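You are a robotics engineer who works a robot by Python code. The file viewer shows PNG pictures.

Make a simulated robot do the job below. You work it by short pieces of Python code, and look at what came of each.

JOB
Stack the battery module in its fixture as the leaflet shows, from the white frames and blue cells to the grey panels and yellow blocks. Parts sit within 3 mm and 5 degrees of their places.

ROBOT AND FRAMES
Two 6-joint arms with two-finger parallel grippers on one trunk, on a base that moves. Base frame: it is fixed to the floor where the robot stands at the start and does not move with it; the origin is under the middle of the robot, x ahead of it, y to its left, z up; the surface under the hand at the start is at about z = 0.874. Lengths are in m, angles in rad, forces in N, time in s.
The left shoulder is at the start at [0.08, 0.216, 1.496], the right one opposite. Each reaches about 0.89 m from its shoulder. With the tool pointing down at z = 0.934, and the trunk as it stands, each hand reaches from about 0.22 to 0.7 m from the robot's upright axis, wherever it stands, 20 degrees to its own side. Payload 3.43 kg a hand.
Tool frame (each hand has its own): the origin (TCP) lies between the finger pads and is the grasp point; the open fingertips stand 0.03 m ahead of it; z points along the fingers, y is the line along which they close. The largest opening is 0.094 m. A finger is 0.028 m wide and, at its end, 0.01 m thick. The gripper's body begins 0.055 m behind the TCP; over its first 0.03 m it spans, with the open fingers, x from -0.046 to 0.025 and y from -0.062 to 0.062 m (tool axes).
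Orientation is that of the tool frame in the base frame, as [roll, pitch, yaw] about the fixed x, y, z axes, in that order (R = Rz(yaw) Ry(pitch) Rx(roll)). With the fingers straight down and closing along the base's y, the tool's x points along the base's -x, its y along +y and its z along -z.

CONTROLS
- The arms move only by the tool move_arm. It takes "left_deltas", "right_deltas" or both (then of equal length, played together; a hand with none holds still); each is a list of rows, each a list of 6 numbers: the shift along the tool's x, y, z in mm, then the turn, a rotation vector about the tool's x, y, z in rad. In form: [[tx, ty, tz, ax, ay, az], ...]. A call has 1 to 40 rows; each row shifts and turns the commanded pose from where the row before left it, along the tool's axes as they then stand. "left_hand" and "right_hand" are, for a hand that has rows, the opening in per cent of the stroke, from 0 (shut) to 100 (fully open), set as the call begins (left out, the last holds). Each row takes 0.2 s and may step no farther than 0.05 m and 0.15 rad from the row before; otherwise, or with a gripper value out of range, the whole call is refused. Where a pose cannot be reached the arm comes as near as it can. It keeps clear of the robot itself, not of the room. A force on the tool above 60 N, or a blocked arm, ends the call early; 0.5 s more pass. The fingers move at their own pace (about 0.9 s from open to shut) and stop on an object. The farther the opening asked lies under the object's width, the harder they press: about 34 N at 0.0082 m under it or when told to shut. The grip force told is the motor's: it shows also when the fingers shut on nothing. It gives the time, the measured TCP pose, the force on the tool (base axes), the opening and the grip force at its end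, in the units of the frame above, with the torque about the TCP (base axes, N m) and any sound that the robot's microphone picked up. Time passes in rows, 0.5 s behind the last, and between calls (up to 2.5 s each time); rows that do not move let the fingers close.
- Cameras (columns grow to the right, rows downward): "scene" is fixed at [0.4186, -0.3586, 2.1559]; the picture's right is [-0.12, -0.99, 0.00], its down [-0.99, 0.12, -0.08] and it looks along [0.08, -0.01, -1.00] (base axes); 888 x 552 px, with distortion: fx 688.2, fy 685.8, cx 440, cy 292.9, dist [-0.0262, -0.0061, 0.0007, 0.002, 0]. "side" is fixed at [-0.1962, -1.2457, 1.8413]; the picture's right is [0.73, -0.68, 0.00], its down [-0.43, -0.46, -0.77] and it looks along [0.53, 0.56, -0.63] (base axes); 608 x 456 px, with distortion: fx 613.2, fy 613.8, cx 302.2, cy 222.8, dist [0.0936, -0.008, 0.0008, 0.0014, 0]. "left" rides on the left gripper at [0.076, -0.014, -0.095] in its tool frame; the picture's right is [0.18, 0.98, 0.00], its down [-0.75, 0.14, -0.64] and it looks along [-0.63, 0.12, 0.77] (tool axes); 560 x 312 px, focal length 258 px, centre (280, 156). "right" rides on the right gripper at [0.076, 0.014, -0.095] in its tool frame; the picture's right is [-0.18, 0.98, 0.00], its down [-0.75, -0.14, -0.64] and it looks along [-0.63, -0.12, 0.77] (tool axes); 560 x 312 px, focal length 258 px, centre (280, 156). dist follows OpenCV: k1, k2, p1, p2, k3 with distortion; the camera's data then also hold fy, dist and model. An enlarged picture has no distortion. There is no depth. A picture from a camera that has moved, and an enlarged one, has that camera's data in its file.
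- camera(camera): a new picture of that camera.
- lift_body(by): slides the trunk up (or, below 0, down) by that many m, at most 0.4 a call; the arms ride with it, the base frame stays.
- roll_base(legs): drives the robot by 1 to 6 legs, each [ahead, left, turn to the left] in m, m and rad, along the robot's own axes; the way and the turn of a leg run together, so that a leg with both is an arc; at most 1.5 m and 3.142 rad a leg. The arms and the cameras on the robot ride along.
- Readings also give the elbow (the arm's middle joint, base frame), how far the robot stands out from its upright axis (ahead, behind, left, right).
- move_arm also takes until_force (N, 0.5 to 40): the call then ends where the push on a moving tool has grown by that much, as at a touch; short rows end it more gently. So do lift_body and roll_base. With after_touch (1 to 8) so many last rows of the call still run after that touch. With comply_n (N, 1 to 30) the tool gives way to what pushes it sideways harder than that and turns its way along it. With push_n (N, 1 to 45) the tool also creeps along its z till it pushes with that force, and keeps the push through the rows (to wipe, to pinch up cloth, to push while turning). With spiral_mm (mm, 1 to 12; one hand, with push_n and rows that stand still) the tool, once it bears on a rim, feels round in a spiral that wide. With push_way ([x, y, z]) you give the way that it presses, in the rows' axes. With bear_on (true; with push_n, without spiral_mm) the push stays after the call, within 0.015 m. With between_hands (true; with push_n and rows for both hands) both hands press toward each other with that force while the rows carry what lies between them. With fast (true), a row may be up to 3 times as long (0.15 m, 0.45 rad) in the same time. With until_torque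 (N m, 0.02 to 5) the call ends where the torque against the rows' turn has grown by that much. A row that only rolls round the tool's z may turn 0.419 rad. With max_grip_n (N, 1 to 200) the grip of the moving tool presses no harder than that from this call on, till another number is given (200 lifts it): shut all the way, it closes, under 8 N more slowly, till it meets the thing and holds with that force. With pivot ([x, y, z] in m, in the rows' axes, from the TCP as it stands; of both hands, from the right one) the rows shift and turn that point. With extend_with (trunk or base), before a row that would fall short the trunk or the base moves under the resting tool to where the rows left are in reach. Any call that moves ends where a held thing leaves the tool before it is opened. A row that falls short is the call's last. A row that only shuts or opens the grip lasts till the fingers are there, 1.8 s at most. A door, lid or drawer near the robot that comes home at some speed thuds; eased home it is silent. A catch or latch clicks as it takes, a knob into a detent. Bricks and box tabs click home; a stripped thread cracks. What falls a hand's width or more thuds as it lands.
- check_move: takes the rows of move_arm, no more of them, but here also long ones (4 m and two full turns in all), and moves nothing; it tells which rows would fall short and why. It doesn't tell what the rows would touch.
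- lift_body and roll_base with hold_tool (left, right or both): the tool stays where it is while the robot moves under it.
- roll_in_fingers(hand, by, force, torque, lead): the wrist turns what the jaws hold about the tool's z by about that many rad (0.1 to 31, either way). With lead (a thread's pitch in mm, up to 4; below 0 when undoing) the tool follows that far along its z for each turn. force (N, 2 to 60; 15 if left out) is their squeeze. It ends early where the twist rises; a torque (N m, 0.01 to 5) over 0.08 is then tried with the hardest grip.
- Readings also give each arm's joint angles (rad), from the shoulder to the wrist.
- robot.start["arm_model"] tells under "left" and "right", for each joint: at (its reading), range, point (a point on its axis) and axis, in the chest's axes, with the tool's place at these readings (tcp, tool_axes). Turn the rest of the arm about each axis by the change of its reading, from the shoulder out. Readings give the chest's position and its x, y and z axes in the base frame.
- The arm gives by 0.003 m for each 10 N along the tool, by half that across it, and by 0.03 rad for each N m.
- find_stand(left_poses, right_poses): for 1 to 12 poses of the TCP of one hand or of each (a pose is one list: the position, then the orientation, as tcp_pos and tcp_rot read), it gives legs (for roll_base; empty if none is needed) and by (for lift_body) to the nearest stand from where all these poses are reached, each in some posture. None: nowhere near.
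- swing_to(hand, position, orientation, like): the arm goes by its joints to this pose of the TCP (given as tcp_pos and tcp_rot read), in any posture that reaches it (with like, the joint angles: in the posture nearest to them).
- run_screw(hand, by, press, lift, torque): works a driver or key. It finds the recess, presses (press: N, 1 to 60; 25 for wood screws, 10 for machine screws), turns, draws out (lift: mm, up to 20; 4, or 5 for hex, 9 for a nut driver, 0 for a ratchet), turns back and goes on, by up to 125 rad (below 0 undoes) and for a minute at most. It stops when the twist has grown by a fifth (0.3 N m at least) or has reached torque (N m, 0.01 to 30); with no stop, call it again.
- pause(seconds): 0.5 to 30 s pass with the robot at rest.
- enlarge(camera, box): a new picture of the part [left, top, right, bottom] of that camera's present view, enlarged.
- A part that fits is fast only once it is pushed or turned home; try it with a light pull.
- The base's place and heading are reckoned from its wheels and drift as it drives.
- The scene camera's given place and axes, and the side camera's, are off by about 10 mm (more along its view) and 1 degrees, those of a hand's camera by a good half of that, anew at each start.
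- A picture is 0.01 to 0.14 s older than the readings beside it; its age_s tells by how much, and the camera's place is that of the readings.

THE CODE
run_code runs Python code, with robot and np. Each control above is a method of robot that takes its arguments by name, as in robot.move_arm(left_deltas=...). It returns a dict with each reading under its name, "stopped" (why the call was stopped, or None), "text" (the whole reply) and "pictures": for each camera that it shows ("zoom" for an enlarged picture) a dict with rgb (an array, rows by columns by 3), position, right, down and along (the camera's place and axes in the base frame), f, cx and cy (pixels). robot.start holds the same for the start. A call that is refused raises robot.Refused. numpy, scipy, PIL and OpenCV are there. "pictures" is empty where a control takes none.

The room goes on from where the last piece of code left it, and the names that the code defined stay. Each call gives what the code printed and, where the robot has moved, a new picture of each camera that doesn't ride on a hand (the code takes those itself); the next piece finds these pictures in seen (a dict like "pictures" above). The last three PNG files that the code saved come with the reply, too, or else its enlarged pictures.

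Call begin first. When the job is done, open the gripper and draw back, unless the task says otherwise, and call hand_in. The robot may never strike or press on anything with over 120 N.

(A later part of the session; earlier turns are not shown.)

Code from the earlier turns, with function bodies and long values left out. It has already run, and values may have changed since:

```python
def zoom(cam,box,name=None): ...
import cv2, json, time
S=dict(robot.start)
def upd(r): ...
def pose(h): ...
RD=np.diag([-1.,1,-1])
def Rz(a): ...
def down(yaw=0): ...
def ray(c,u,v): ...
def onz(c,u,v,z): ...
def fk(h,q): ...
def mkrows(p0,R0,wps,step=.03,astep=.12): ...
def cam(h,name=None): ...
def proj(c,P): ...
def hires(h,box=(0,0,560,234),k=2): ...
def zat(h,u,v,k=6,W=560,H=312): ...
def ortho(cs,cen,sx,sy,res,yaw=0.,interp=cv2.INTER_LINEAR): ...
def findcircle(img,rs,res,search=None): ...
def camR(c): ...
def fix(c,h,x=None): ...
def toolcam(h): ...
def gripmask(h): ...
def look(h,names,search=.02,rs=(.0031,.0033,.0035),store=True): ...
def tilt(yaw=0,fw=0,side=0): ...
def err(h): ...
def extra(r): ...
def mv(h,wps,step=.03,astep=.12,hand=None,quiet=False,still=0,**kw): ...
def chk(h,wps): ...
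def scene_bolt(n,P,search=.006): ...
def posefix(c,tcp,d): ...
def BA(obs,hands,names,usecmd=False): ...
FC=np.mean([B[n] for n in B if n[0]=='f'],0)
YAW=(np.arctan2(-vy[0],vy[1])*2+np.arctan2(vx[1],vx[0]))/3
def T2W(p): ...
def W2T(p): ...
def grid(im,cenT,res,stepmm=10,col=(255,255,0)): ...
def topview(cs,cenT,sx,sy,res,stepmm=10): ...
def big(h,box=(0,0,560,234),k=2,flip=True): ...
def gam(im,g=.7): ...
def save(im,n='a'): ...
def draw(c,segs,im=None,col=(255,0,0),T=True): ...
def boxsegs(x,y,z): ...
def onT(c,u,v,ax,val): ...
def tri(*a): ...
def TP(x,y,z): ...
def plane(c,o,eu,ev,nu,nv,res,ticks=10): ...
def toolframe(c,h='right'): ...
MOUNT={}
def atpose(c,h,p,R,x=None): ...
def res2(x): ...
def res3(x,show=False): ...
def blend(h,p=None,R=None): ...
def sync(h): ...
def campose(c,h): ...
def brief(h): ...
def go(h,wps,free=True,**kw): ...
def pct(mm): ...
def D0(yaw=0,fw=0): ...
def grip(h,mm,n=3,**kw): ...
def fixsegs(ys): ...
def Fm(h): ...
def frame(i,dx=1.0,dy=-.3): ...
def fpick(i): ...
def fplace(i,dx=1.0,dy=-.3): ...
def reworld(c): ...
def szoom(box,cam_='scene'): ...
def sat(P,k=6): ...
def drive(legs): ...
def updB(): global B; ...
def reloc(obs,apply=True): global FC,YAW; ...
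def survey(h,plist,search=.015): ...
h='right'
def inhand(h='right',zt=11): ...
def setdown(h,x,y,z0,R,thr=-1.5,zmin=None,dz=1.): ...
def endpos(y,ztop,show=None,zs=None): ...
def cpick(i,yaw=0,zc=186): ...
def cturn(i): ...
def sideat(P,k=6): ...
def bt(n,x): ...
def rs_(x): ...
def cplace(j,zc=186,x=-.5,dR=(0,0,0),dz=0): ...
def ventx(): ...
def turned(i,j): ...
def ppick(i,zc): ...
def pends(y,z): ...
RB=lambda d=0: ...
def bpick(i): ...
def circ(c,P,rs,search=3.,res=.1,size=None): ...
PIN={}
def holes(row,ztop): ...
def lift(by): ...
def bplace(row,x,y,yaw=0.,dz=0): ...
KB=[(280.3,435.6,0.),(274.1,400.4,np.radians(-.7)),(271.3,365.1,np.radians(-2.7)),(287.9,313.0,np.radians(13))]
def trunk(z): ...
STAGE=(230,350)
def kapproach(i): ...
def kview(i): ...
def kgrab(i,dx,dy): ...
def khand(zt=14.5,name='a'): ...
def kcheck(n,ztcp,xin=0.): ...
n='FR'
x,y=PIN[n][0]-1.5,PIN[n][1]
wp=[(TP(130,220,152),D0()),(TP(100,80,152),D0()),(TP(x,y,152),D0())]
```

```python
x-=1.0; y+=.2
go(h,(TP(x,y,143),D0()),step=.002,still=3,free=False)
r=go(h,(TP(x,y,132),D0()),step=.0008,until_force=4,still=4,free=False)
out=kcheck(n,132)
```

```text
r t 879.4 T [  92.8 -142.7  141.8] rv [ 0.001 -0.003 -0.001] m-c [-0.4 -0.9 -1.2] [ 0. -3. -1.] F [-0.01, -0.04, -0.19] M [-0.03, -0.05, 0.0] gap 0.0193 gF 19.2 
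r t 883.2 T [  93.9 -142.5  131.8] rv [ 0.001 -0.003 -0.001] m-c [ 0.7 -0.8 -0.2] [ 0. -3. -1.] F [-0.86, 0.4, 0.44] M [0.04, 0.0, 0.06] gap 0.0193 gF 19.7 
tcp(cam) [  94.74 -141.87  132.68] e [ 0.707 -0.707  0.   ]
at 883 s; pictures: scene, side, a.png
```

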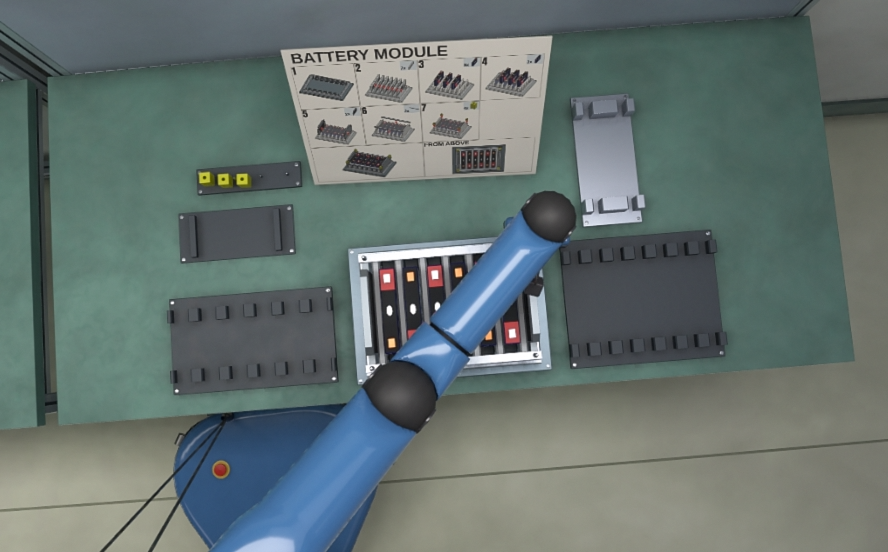

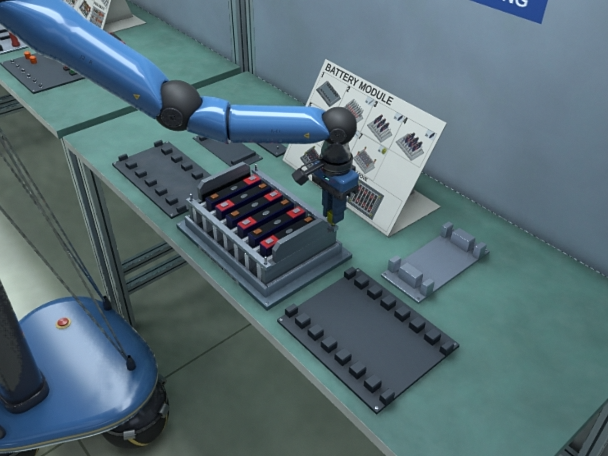

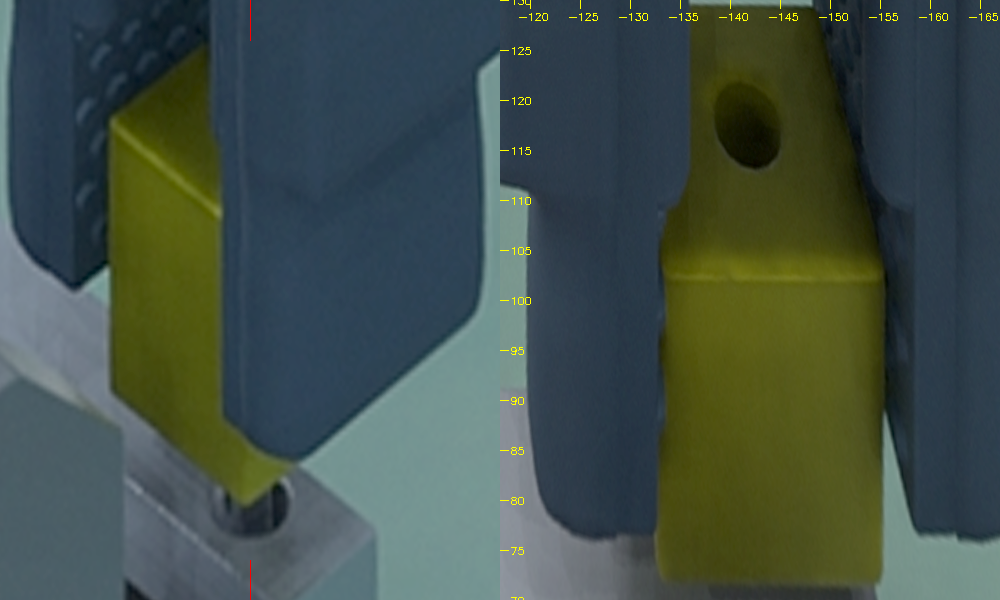

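```python
def kfinish(x,y):
    F=Fm(h); x+=np.clip(F[0]*.25,-.8,.8) if abs(F[0])>.7 else 0; y+=np.clip(F[1]*.25,-.8,.8) if abs(F[1])>.7 else 0
    r=go(h,(TP(x,y,123.5),D0()),step=.0012,until_force=5,still=4,free=False)
    if r['bad']: return False
    z=setdown(h,x,y,122.5,D0(),thr=3.5,zmin=116)
    if z is None: return False
    go(h,(TP(x,y,z+1),D0()),still=2,free=False,quiet=True)
    grip(h,26,4)
    r=go(h,(TP(x,y,146),D0()),step=.003,free=False,still=2)
    r=go(h,(TP(x,y,154),D0()),step=.005,still=2,quiet=True)
    return not r['bad']
print(kfinish(x,y))
zz=sideat((96,-142,90),6); save(gam(zz['rgb']),'a')
```

```text
>> heard: snap
r t 885.8 T [  94.1 -142.4  122.5] rv [ 0.001 -0.003 -0.001] m-c [ 1.1 -0.7 -1. ] [ 0. -3. -1.] F [-1.11, 0.74, -1.04] M [0.02, 0.04, 0.01] gap 0.0193 gF 19.3 
122.5 [-1.2  0.2 -0.2] | 121.5 [-0.8  0.6  0.6] | 120.5 [-0.9  0.5  4. ] | 
r t 888.5 T [  94.1 -142.1  122.5] rv [-0.002 -0.005 -0.001] m-c [ 1.1 -0.4  2. ] [-2. -5. -1.] F [-0.89, 0.55, 4.02] M [0.02, 0.04, -0.01] gap 0.0197 gF 19.5 
r t 890.6 T [  94.1 -141.3  121.7] rv [-0.002 -0.005 -0.001] m-c [1.1 0.4 0.2] [-2. -5. -1.] F [-0.21, -0.06, 1.02] M [0.01, 0.01, -0.01] gap 0.0257 gF 0.0 
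r t 892.9 T [  93.  -142.9  144.6] rv [-0.002 -0.005 -0.001] m-c [ 0.  -1.1 -1.4] [-2. -5. -1.] F [-0.12, -0.11, 0.19] M [-0.03, 0.0, 0.07] gap 0.0257 gF 0.0 
True
at 894 s; pictures: scene, side, a.png
```

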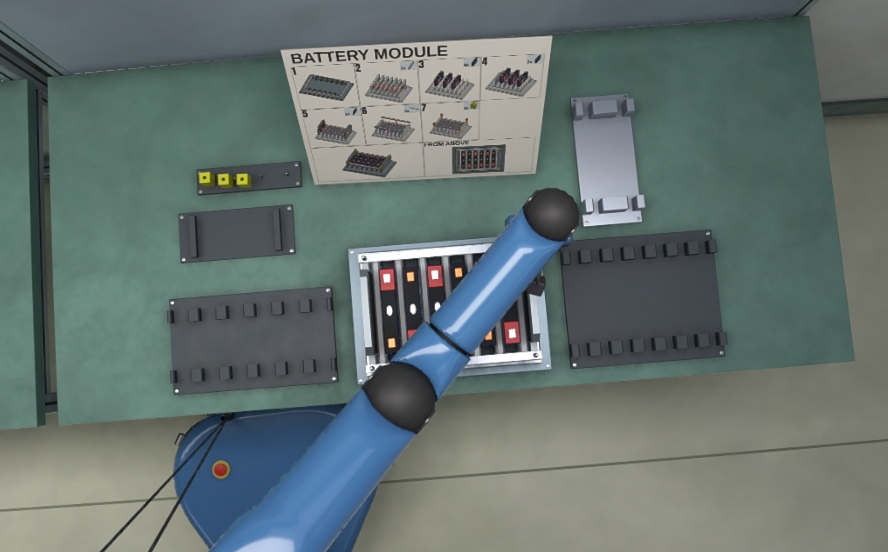

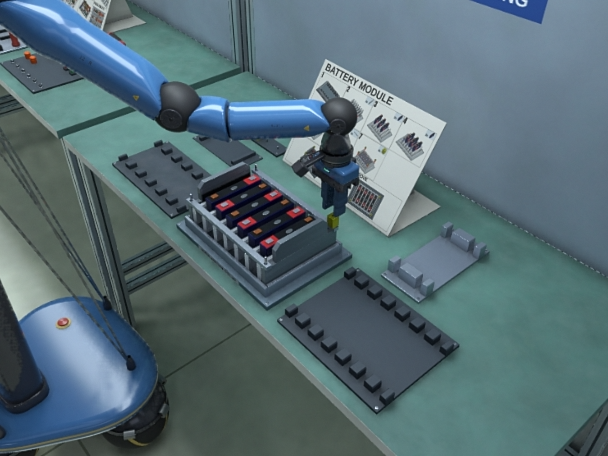

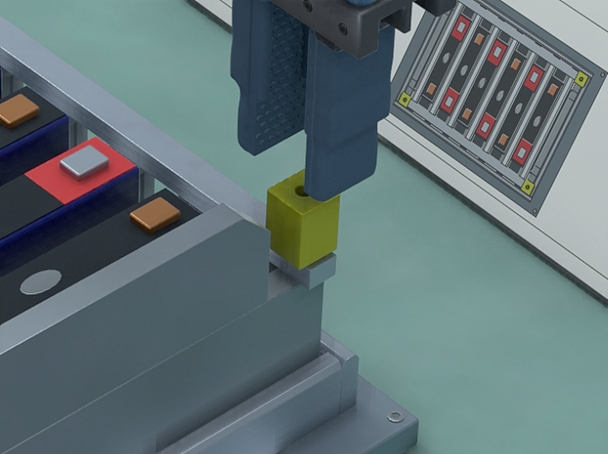

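```python
r=go(h,[(TP(110,-130,158),D0()),(TP(115,80,158),D0()),(TP(170,260,160),D0())],still=2)
if not r['bad'] and kapproach(2): dq=kview(2)
```

```text
r t 897.8 T [171.5 259.7 160.4] rv [-0.002 -0.003 -0.001] m-c [ 1.5 -0.3  0.4] [-2. -3. -1.] F [-0.13, 0.19, 0.13] M [-0.03, 0.02, 0.0] gap 0.0257 gF 0.0 
r t 900.2 T [171.  259.  183.9] rv [-0.002 -0.003 -0.001] m-c [0. 0. 0.] [0. 0. 0.] F [0.11, -0.01, -0.01] M [-0.01, 0.0, 0.02] gap 0.0257 gF 0.0 
[-0.823, 0.017] [0.0793, 0.1255, 1.4899] [0.0798, 0.1218, 0.004]
r t 905.6 T [230.4 348.7  73.7] rv [-0.002 -0.003 -0.001] m-c [0. 0. 0.] [0. 0. 0.] F [-0.09, 0.12, 0.12] M [-0.01, -0.02, 0.0] gap 0.0257 gF 0.1 
[-0.673, 0.167] [0.0789, 0.1245, 1.3426] [0.0798, 0.1218, 0.004]
every row is in reach
r t 907.0 T [271.  365.6  75.5] rv [ 0.006  0.007 -0.044] m-c [-0.3  0.5  0.5] [6. 6. 3.] F [0.22, -0.22, 0.24] M [0.02, 0.01, 0.0] gap 0.0257 gF 0.1 
r t 908.3 T [272.  366.   65.6] rv [-0.004 -0.004 -0.045] m-c [ 0.7  0.8 -0.4] [-4. -4.  2.] F [0.03, -0.17, 0.36] M [-0.03, -0.02, -0.01] gap 0.0257 gF 0.0 
r t 909.4 T [271.5 365.   59.5] rv [-0.004 -0.004 -0.045] m-c [ 0.2 -0.1 -0.5] [-4. -4.  2.] F [0.12, 0.14, 0.28] M [-0.02, 0.03, 0.02] gap 0.0257 gF 0.0 
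hole [270.18 364.94  22.5 ] 1.6 tcp [271.94 365.38  59.81] hole-tcp [ -1.77  -0.43 -37.31]
at 909 s; pictures: scene, side, a.png
```

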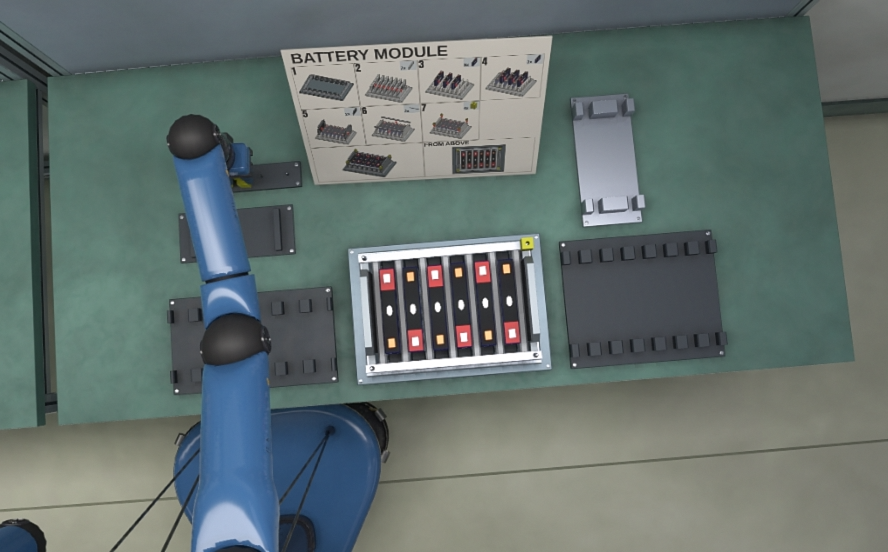

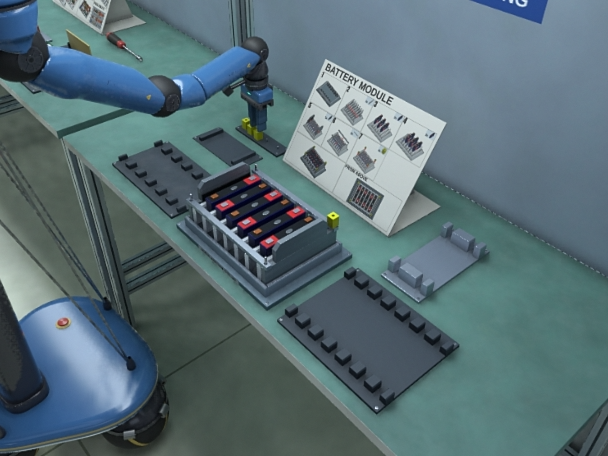

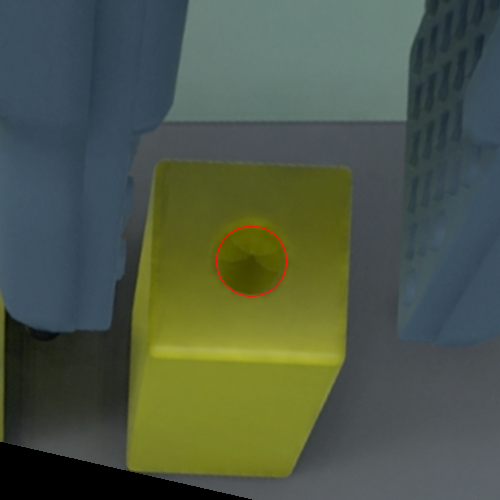

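```python
ok=kgrab(2,-1.0,-.4); print(ok)
if ok:
    Q,s_=khand(name='b')
    trunk(1.505)
    n='NR'; x,y=PIN[n][0]-2,PIN[n][1]
    wp=[(TP(100,320,158),D0()),(TP(-60,260,155),D0()),(TP(-102,200,155),D0()),(TP(-102,-100,155),D0()),(TP(x,y,152),D0())]
    if chk(h,[(TP(200,330,170),D0())]+wp+[(TP(x,y,118),D0())]):
        go(h,(TP(200,330,170),D0()),still=3)
        r=go(h,wp,step=.02,still=3)
        if not r['bad']:
            go(h,(TP(x,y,148),D0()),step=.003,still=3)
            go(h,(TP(x,y,144),D0()),step=.002,still=3)
            out=kcheck(n,144)
```

```text
r t 910.5 T [271.2 364.3  57.8] rv [ 0.006  0.003 -0.049] m-c [ 0.8 -0.4  0.8] [ 6.  2. -2.] F [0.09, -0.3, 0.03] M [0.0, -0.01, -0.02] gap 0.0257 gF 0.0 
r t 913.7 T [270.5 364.3  37.1] rv [-0.002  0.005 -0.049] m-c [ 0.1 -0.4  0.1] [-2.  5. -2.] F [-0.07, 0.1, -0.02] M [0.02, 0.02, -0.04] gap 0.0257 gF 0.0 
r t 915.7 T [270.2 365.6  37.4] rv [-0.004  0.005 -0.049] m-c [-0.1  1.   0.4] [-4.  5. -2.] F [-0.44, 0.01, 0.5] M [0.03, -0.01, -0.04] gap 0.0193 gF 19.3 
r t 918.1 T [270.  363.9  52.6] rv [-0.004  0.005 -0.049] m-c [-0.4 -0.8  0.6] [-4.  5. -2.] F [0.11, -0.09, -0.05] M [0.0, -0.02, 0.02] gap 0.0193 gF 19.2 
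r t 920.7 T [249.2 350.3  77.3] rv [ 0.001  0.002 -0.003] m-c [-0.8  0.3 -0.7] [ 1.  2. -3.] F [-0.62, -0.45, 0.14] M [-0.01, -0.01, -0.02] gap 0.0193 gF 19.0 
True
in hand [ -1.5    0.72 -14.5 ] 0.5 3.3
r t 924.8 T [250.4 349.  241.5] rv [ 0.003  0.001 -0.003] m-c [0. 0. 0.] [0. 0. 0.] F [0.02, -0.03, 0.11] M [0.0, 0.0, 0.01] gap 0.0193 gF 19.1 
[-0.836, 0.004] [0.0785, 0.125, 1.5033] [0.0798, 0.1218, 0.004]
every row is in reach
r t 926.0 T [198.9 330.4 169.6] rv [ 0.001  0.001 -0.003] m-c [-1.1  0.5 -0.4] [ 1.  1. -3.] F [-0.23, 0.13, -0.37] M [-0.05, 0.04, 0.01] gap 0.0193 gF 19.5 
r t 934.1 T [ -97.4 -143.5  152.9] rv [-0.004  0.001  0.007] m-c [ 0.9 -1.5  0.9] [-4.  1.  7.] F [-0.25, -0.23, -0.2] M [-0.02, -0.01, -0.03] gap 0.0193 gF 19.8 
r t 935.2 T [ -98.7 -143.9  148.2] rv [-0.004  0.001  0.007] m-c [-0.4 -1.8  0.2] [-4.  1.  7.] F [0.09, -0.09, 0.11] M [0.0, -0.03, 0.0] gap 0.0193 gF 19.0 
r t 936.5 T [ -97.2 -142.2  145.5] rv [-0.002  0.    -0.002] m-c [ 1.1 -0.2  1.5] [-2.  0. -2.] F [0.06, 0.04, -0.01] M [-0.01, -0.01, 0.04] gap 0.0193 gF 19.3 
tcp(cam) [ -95.93 -142.15  145.42] e [ 0.802 -0.598  0.   ]
at 937 s; pictures: scene, side, b.png, a.png
```

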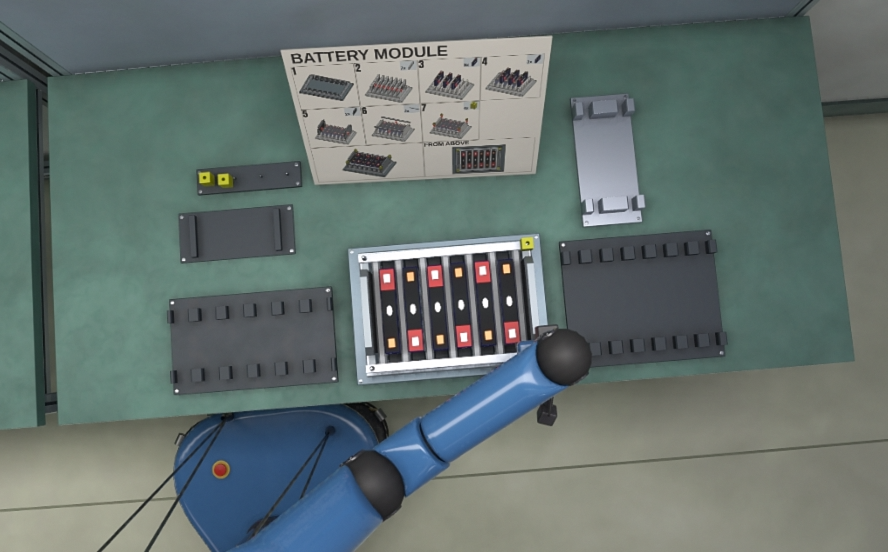

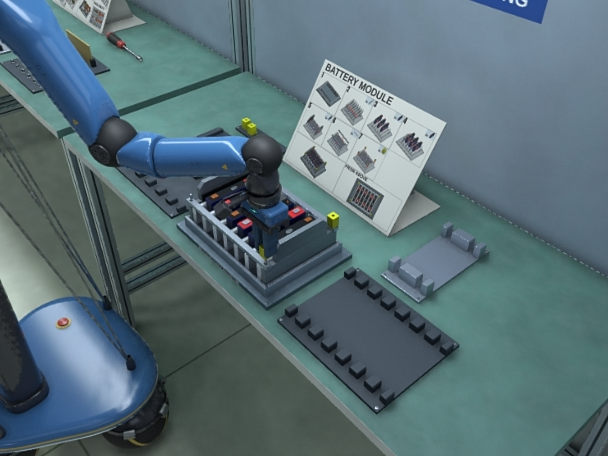

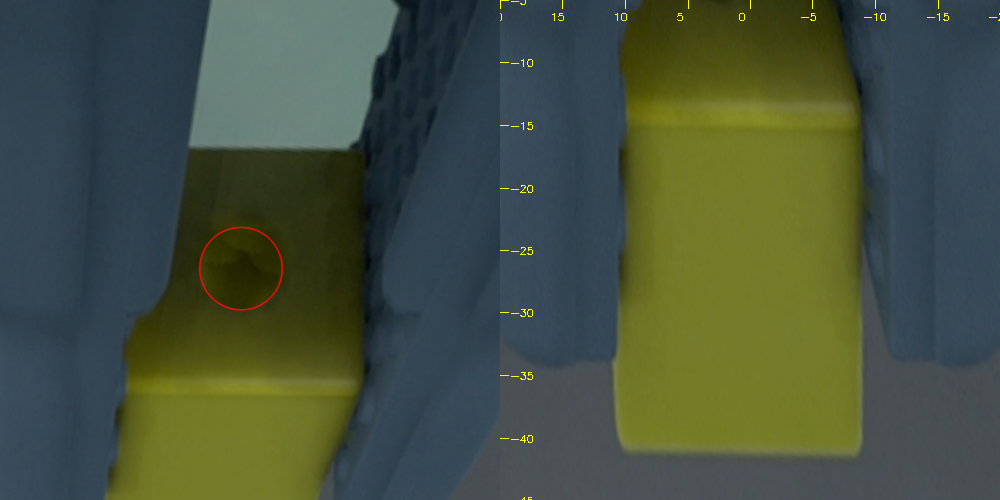

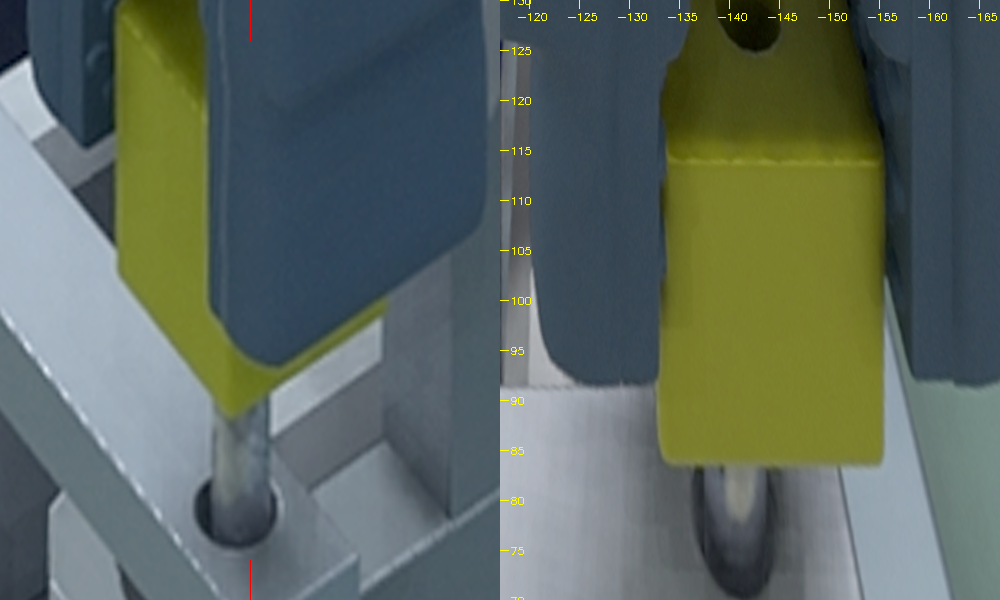

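```python
def kinsert(x,y):
    go(h,(TP(x,y,142.5),D0()),step=.002,still=3,free=False)
    r=go(h,(TP(x,y,132),D0()),step=.0008,until_force=4,still=4,free=False)
    if r['bad'] or np.abs(Fm(h)).max()>3.5: return False
    return kfinish(x,y)
x-=.6; y+=.6
print(kinsert(x,y))
zz=sideat((PIN[n][0],PIN[n][1],90),6); save(gam(zz['rgb']),'a')
```

```text
r t 937.6 T [ -98.4 -142.1  142.1] rv [-0.002  0.    -0.002] m-c [ 0.6 -0.6 -0.4] [-2.  0. -2.] F [-0.39, -0.09, -0.35] M [-0.01, 0.0, -0.02] gap 0.0193 gF 18.7 
r t 941.4 T [ -97.  -140.7  132.7] rv [-0.002  0.    -0.002] m-c [2.  0.7 0.7] [-2.  0. -2.] F [-0.04, 0.08, -0.12] M [0.0, -0.02, -0.01] gap 0.0193 gF 19.4 
r t 944.0 T [ -96.9 -142.2  124.9] rv [-0.002  0.    -0.002] m-c [ 2.  -0.8  1.4] [-2.  0. -2.] F [-0.05, 0.01, -0.37] M [0.01, 0.04, 0.01] gap 0.0193 gF 18.8 
122.5 [1.  0.  1.7] |    >> heard: snap
121.5 [1.1 0.2 4. ] | 
r t 945.8 T [ -97.6 -141.8  124.1] rv [-0.002  0.    -0.002] m-c [ 1.4 -0.4  2.6] [-2.  0. -2.] F [1.15, 0.17, 3.97] M [0.05, -0.01, -0.03] gap 0.0193 gF 19.7 
r t 948.3 T [ -97.4 -142.2  123.7] rv [-0.002  0.    -0.002] m-c [ 1.5 -0.8  1.2] [-2.  0. -2.] F [0.29, 0.04, 0.33] M [0.04, -0.05, -0.01] gap 0.0258 gF 0.1 
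r t 950.4 T [ -99.8 -143.8  147. ] rv [-0.002  0.    -0.002] m-c [-0.9 -2.3  1. ] [-2.  0. -2.] F [0.0, -0.21, -0.21] M [-0.06, 0.0, -0.07] gap 0.0258 gF 0.0 
True
at 951 s; pictures: scene, side, a.png
```

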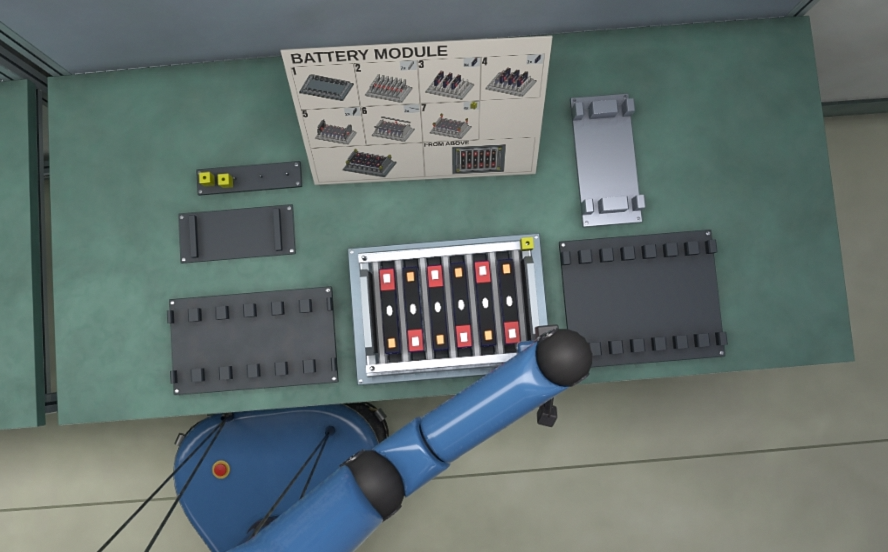

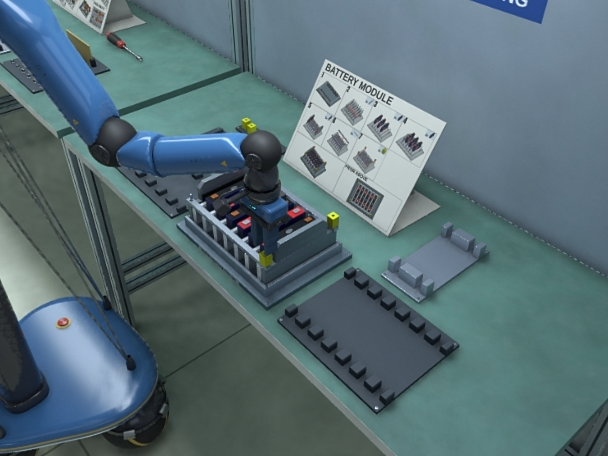

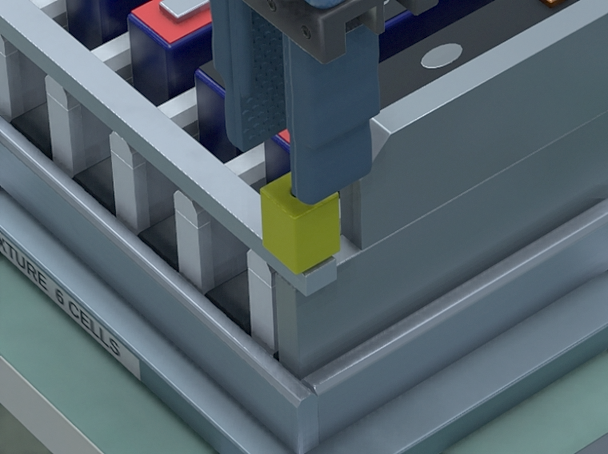

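```python
wp=[(TP(-102,-135,160),D0()),(TP(-102,200,160),D0()),(TP(-60,260,160),D0()),(TP(180,310,170),D0())]
if chk(h,wp):
    r=go(h,wp,still=2)
    if not r['bad'] and kapproach(1): dq=kview(1)
```

```text
every row is in reach
r t 957.0 T [180.1 311.  168.6] rv [-0.002  0.    -0.002] m-c [ 0.1  1.  -1.4] [-2.  0. -2.] F [0.79, 0.28, -0.28] M [-0.02, -0.01, -0.02] gap 0.0258 gF 0.1 
r t 959.3 T [181.  311.4 156.3] rv [-0.002  0.    -0.002] m-c [0. 0. 0.] [0. 0. 0.] F [0.15, -0.12, -0.01] M [-0.02, 0.03, -0.01] gap 0.0258 gF 0.0 
[-0.822, 0.018] [0.0791, 0.1246, 1.4934] [0.0798, 0.1218, 0.004]
r t 964.4 T [231.2 348.6  70.6] rv [ 0.002 -0.002  0.003] m-c [0. 0. 0.] [0. 0. 0.] F [0.05, -0.02, 0.02] M [-0.01, -0.03, 0.0] gap 0.0258 gF 0.0 
[-0.669, 0.171] [0.0798, 0.1242, 1.3394] [0.0798, 0.1218, 0.004]
every row is in reach
r t 966.3 T [272.9 399.4  73.9] rv [-0.     0.001 -0.004] m-c [-1.2 -0.9 -1.1] [-0.  1.  8.] F [0.1, 0.52, -0.26] M [-0.02, 0.01, 0.01] gap 0.0258 gF 0.0 
r t 967.6 T [274.6 400.4  66.6] rv [-0.001  0.004 -0.015] m-c [ 0.5 -0.   0.6] [-0.  4. -3.] F [0.31, -0.13, -0.09] M [-0.05, 0.01, -0.03] gap 0.0258 gF 0.1 
r t 968.7 T [272.9 399.8  59.4] rv [-0.001  0.002 -0.015] m-c [-1.2 -0.5 -0.6] [-0.  2. -3.] F [-0.24, 0.12, 0.08] M [0.02, -0.03, -0.01] gap 0.0258 gF 0.0 
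hole [272.49 400.61  22.5 ] 2.0 tcp [273.35 401.22  60.45] hole-tcp [ -0.86  -0.61 -37.95]
at 969 s; pictures: scene, side, a.png
```

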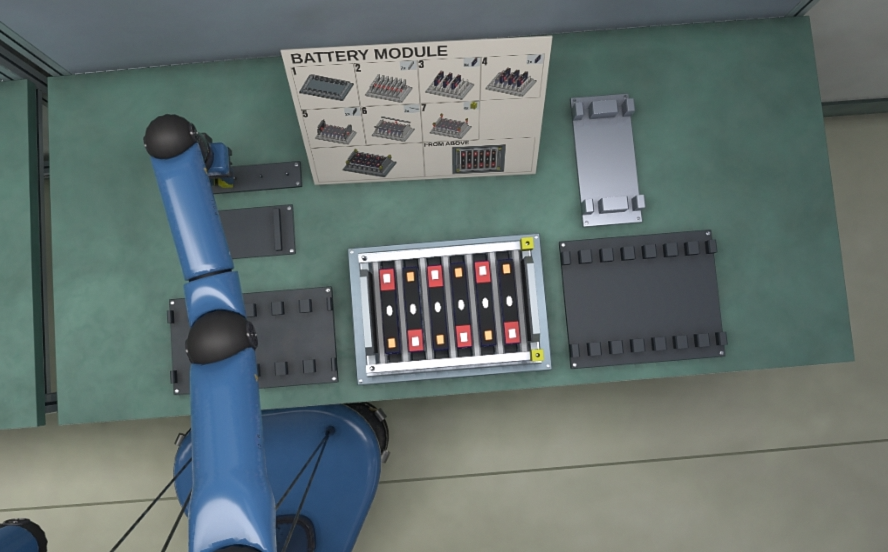

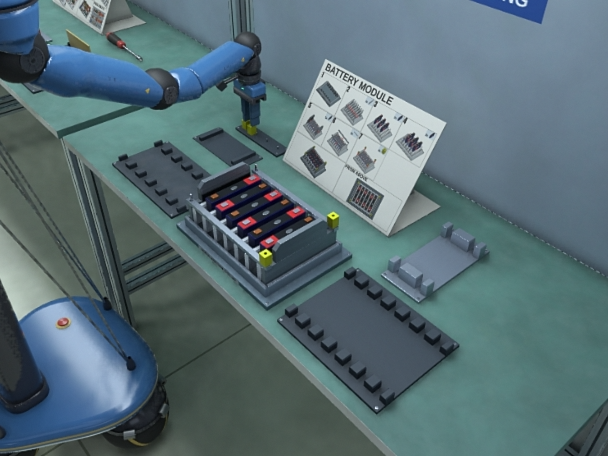

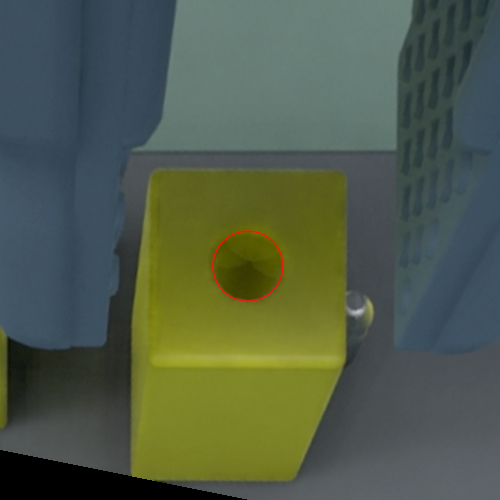

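```python
ok=kgrab(1,-.8,-.5); print(ok)
if ok:
    Q,s_=khand(name='b')
    trunk(1.505)
    n='NL'; x,y=PIN[n][0]-2-.5*Q[0],PIN[n][1]
    wp=[(TP(100,320,158),D0()),(TP(-60,260,155),D0()),(TP(-102,200,155),D0()),(TP(x,y,152),D0())]
    if chk(h,[(TP(200,330,170),D0())]+wp+[(TP(x,y,118),D0())]):
        go(h,(TP(200,330,170),D0()),still=3)
        r=go(h,wp,step=.02,still=3)
        if not r['bad']:
            go(h,(TP(x,y,148),D0()),step=.003,still=3)
            go(h,(TP(x,y,144),D0()),step=.002,still=3)
            out=kcheck(n,144)
```

```text
r t 969.6 T [274.  401.3  57.9] rv [-0.001  0.002 -0.015] m-c [0.8 1.4 0.9] [-0.  2. -3.] F [0.54, -0.23, 0.11] M [-0.04, -0.01, -0.01] gap 0.0258 gF 0.1 
r t 972.6 T [273.5 399.1  38.7] rv [-0.001  0.002 -0.015] m-c [ 0.2 -0.8  1.7] [-0.  2. -3.] F [-0.33, -0.14, 0.04] M [-0.02, -0.02, 0.01] gap 0.0258 gF 0.0 
r t 974.6 T [273.5 399.5  39.3] rv [-0.001  0.004 -0.015] m-c [ 0.2 -0.3  2. ] [-0.  4. -3.] F [-0.21, 0.02, 0.33] M [0.0, 0.02, -0.01] gap 0.0194 gF 19.4 
r t 977.0 T [272.4 400.9  52.2] rv [-0.001  0.004 -0.015] m-c [-0.8  1.1  0.2] [-0.  4. -3.] F [0.1, 0.18, -0.25] M [-0.02, 0.0, -0.03] gap 0.0194 gF 19.1 
r t 979.8 T [249.1 350.   79.2] rv [-0.002  0.002 -0.007] m-c [-0.9  0.   1.2] [-2.  2. -7.] F [-0.17, -0.28, 0.08] M [-0.01, 0.01, -0.03] gap 0.0194 gF 19.3 
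True
in hand [  3.44   1.92 -14.5 ] 0.8 3.7
r t 983.9 T [249.2 348.6 242.7] rv [ 0.     0.002 -0.007] m-c [0. 0. 0.] [0. 0. 0.] F [0.13, -0.05, -0.25] M [0.01, 0.01, 0.01] gap 0.0194 gF 18.8 
[-0.833, 0.007] [0.0782, 0.1251, 1.4996] [0.0798, 0.1218, 0.004]
every row is in reach
r t 985.2 T [198.  328.  170.4] rv [-0.001 -0.005  0.003] m-c [-2.1 -1.9  0.4] [-1. -5.  3.] F [0.29, -0.1, -0.28] M [0.01, 0.02, -0.02] gap 0.0194 gF 18.8 
r t 990.3 T [-99.4 141.  151.1] rv [0.001 0.001 0.003] m-c [ 0.7 -0.7 -0.9] [1. 1. 3.] F [-0.24, -0.05, 0.0] M [0.01, 0.01, 0.03] gap 0.0194 gF 19.1 
r t 991.4 T [-97.7 141.7 148.2] rv [0.001 0.001 0.003] m-c [ 2.5 -0.1  0.2] [1. 1. 3.] F [-0.1, -0.3, -0.15] M [0.02, 0.01, 0.01] gap 0.0194 gF 19.4 
r t 992.7 T [-98.6 141.5 144. ] rv [0.001 0.001 0.003] m-c [ 1.6 -0.3 -0. ] [1. 1. 3.] F [0.48, -0.16, 0.1] M [0.05, -0.01, 0.03] gap 0.0194 gF 18.7 
tcp(cam) [-98.86 142.22 143.29] e [ 0.879 -0.476  0.   ]
at 993 s; pictures: scene, side, b.png, a.png
```

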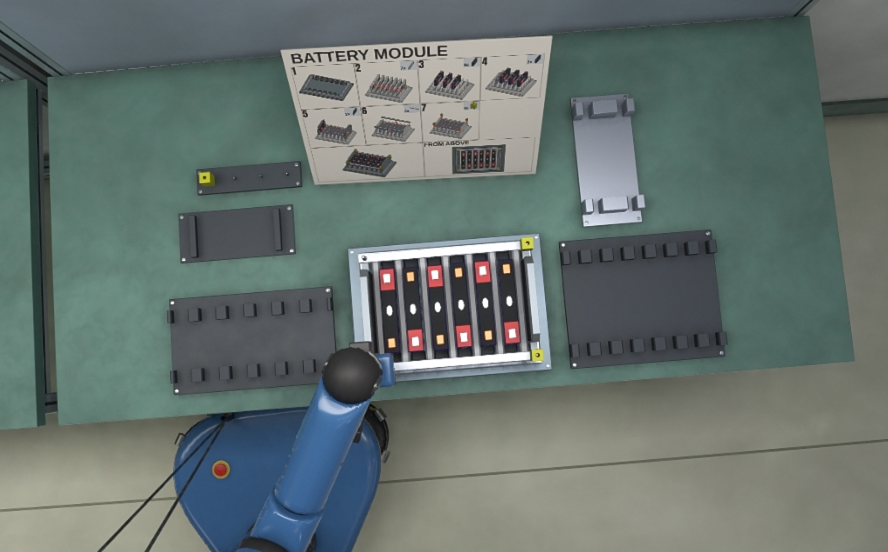

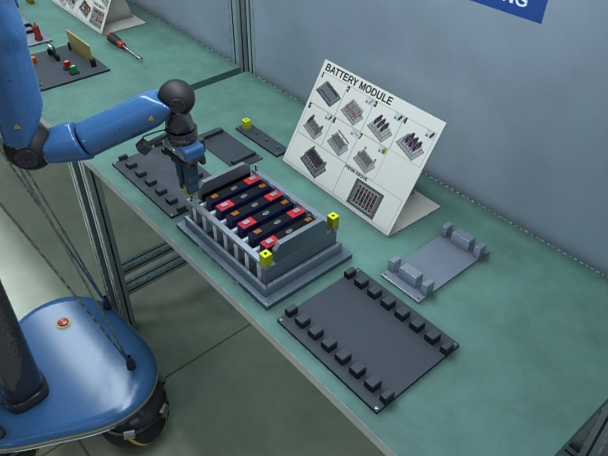

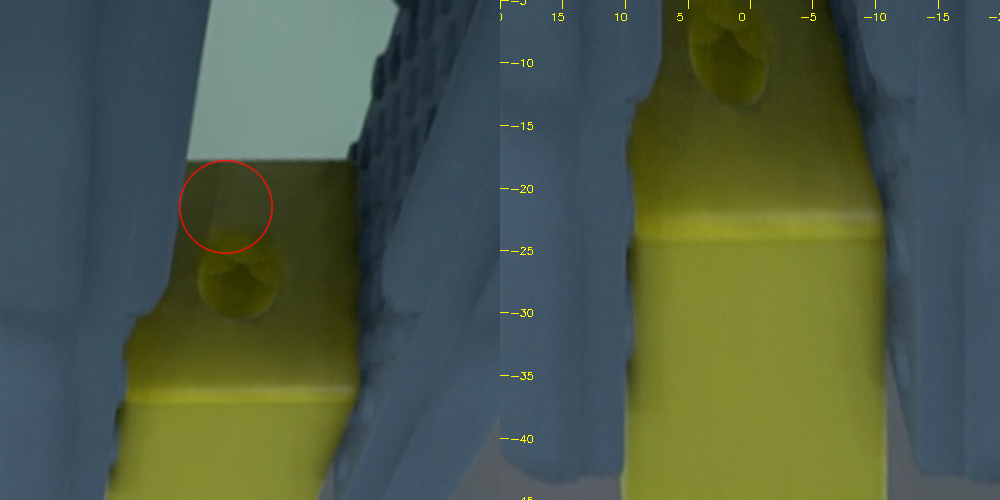

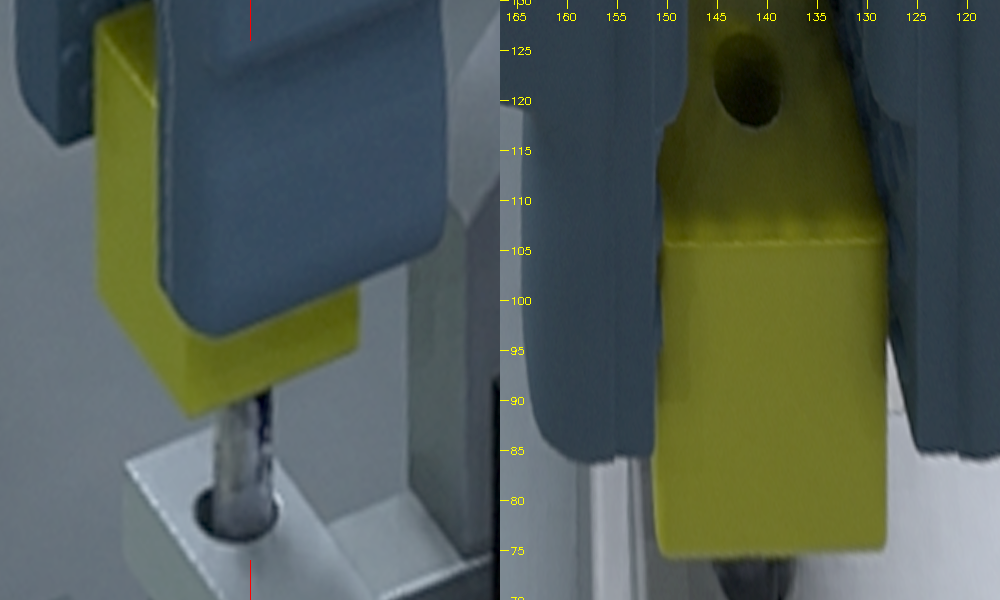

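```python
def kfinish(x,y,dz=0):
    F=Fm(h); x+=np.clip(F[0]*.25,-.8,.8) if abs(F[0])>.7 else 0; y+=np.clip(F[1]*.25,-.8,.8) if abs(F[1])>.7 else 0
    r=go(h,(TP(x,y,124+dz),D0()),step=.0012,until_force=5,still=4,free=False)
    if r['bad']: return False
    z=setdown(h,x,y,123+dz,D0(),thr=4.,zmin=116)
    if z is None: return False
    go(h,(TP(x,y,z+1),D0()),still=2,free=False,quiet=True)
    grip(h,26,4)
    r=go(h,(TP(x,y,146),D0()),step=.003,free=False,still=2)
    r=go(h,(TP(x,y,154),D0()),step=.005,still=2,quiet=True)
    return not r['bad']
def kinsert(x,y,dz=0):
    go(h,(TP(x,y,142.5+dz*.5),D0()),step=.002,still=3,free=False)
    r=go(h,(TP(x,y,132+dz),D0()),step=.0008,until_force=4,still=4,free=False)
    if r['bad'] or np.abs(Fm(h)).max()>3.5: return False
    return kfinish(x,y,dz)
x+=1.2; y-=.8
print(kinsert(x,y,2))
zz=sideat((PIN[n][0],PIN[n][1],90),6); save(gam(zz['rgb']),'a')
```

```text
r t 993.6 T [-98.9 140.9 142.1] rv [0.001 0.001 0.003] m-c [ 0.  -0.  -1.4] [1. 1. 3.] F [0.19, 0.22, -0.43] M [-0.02, 0.01, -0.01] gap 0.0194 gF 19.0 
r t 997.0 T [-98.  141.2 134.6] rv [0.001 0.001 0.003] m-c [0.9 0.3 0.6] [1. 1. 3.] F [0.01, 0.12, 0.18] M [0.0, 0.0, 0.02] gap 0.0194 gF 18.9 
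r t 999.4 T [-99.  140.1 126.7] rv [0.001 0.001 0.003] m-c [-0.1 -0.8  0.7] [1. 1. 3.] F [-0.18, -0.35, -0.02] M [0.01, 0.01, 0.02] gap 0.0194 gF 19.2 
125 [-0.1  0.3  0. ] |    >> heard: snap
124.0 [0.4 0.2 3. ] | 123.0 [-0.5 -0.4  5.8] | 
r t 1002.1 T [-96.9 141.9 125.4] rv [0.001 0.001 0.003] m-c [2.1 1.  2.4] [1. 1. 3.] F [-0.47, -0.4, 5.76] M [0.02, 0.08, 0.02] gap 0.0194 gF 19.0 
r t 1005.5 T [-97.5 140.5 126.6] rv [0.005 0.001 0.002] m-c [ 1.4 -0.4  2.6] [5. 1. 2.] F [-0.1, 0.15, 0.31] M [0.01, -0.01, 0.0] gap 0.0306 gF 0.0 
r t 1007.6 T [-96.4 140.4 143.5] rv [0.005 0.001 0.002] m-c [ 2.5 -0.6 -2.5] [5. 1. 2.] F [-0.38, -0.35, 0.19] M [0.01, 0.01, 0.03] gap 0.0264 gF 0.0 
True
at 1009 s; pictures: scene, side, a.png
```

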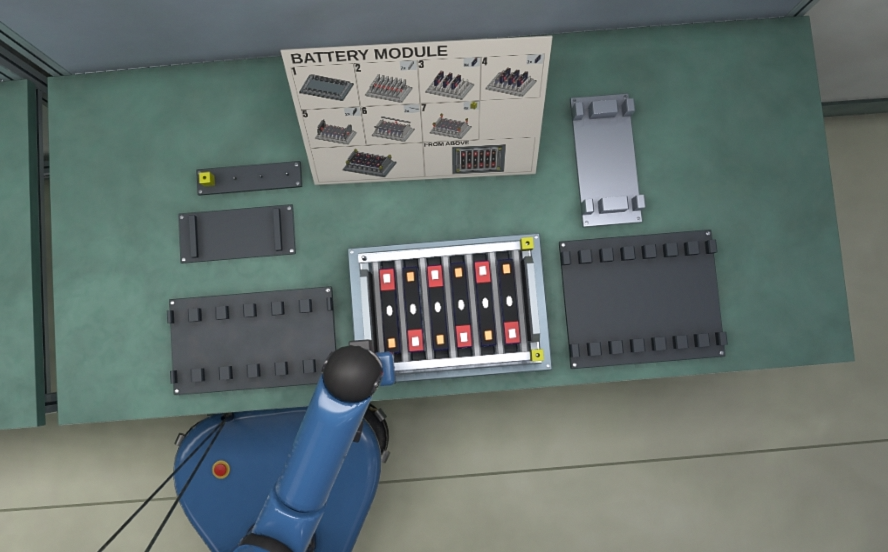

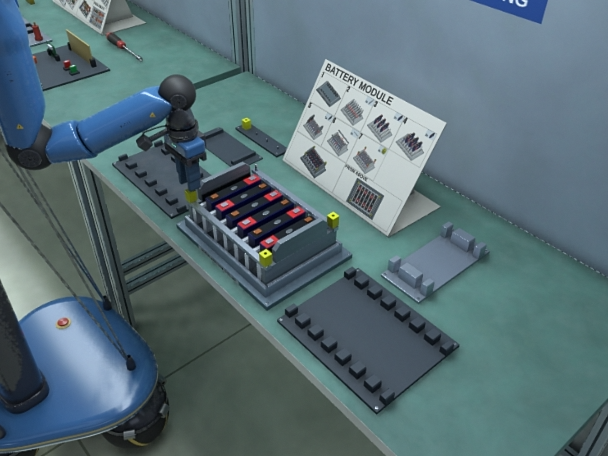

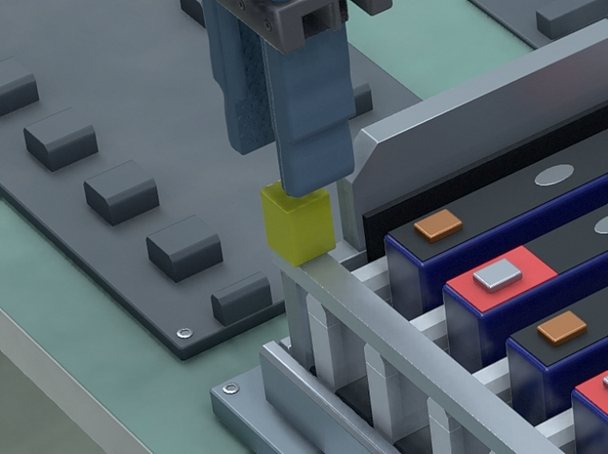

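```python
wp=[(TP(-100,150,158),D0()),(TP(-100,210,158),D0()),(TP(-60,260,158),D0()),(TP(180,310,170),D0())]
if chk(h,wp):
    r=go(h,wp,still=2)
    if not r['bad'] and kapproach(0): dq=kview(0)
```

```text
every row is in reach
r t 1012.3 T [180.6 310.3 171.2] rv [-0.002 -0.003  0.001] m-c [0.6 0.3 1.2] [-2. -3.  1.] F [0.55, 0.07, 0.08] M [0.02, -0.04, -0.03] gap 0.0264 gF 0.0 
r t 1014.5 T [182.2 309.5 160.1] rv [-0.004 -0.001  0.001] m-c [0. 0. 0.] [0. 0. 0.] F [0.13, 0.08, -0.06] M [-0.04, -0.01, -0.04] gap 0.0264 gF 0.1 
[-0.821, 0.019] [0.0801, 0.1244, 1.4897] [0.0798, 0.1218, 0.004]
r t 1019.7 T [226.9 349.9  74.6] rv [ 0.005 -0.002  0.004] m-c [0. 0. 0.] [0. 0. 0.] F [0.15, -0.07, -0.18] M [0.0, 0.02, 0.02] gap 0.0255 gF 0.1 
[-0.671, 0.169] [0.0781, 0.1241, 1.3421] [0.0798, 0.1218, 0.004]
every row is in reach
r t 1022.2 T [280.1 436.   73.8] rv [-0.006  0.001  0.005] m-c [-0.2  0.4 -1.2] [-6.  1.  5.] F [0.43, 0.06, -0.08] M [0.01, -0.04, 0.01] gap 0.0255 gF 0.0 
r t 1023.5 T [281.3 435.7  67. ] rv [ 0.001  0.002 -0.004] m-c [1.  0.1 1. ] [ 1.  2. -4.] F [-0.01, -0.04, 0.23] M [0.0, 0.01, -0.01] gap 0.0255 gF 0.2 
r t 1024.6 T [279.6 434.9  61.2] rv [ 0.001  0.002 -0.004] m-c [-0.7 -0.6  1.2] [ 1.  2. -4.] F [-0.26, 0.06, -0.24] M [-0.02, 0.02, -0.02] gap 0.0255 gF 0.0 
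hole [278.36 435.32  22.5 ] 1.3 tcp [280.48 436.48  59.41] hole-tcp [ -2.12  -1.17 -36.91]
at 1025 s; pictures: scene, side, a.png
```

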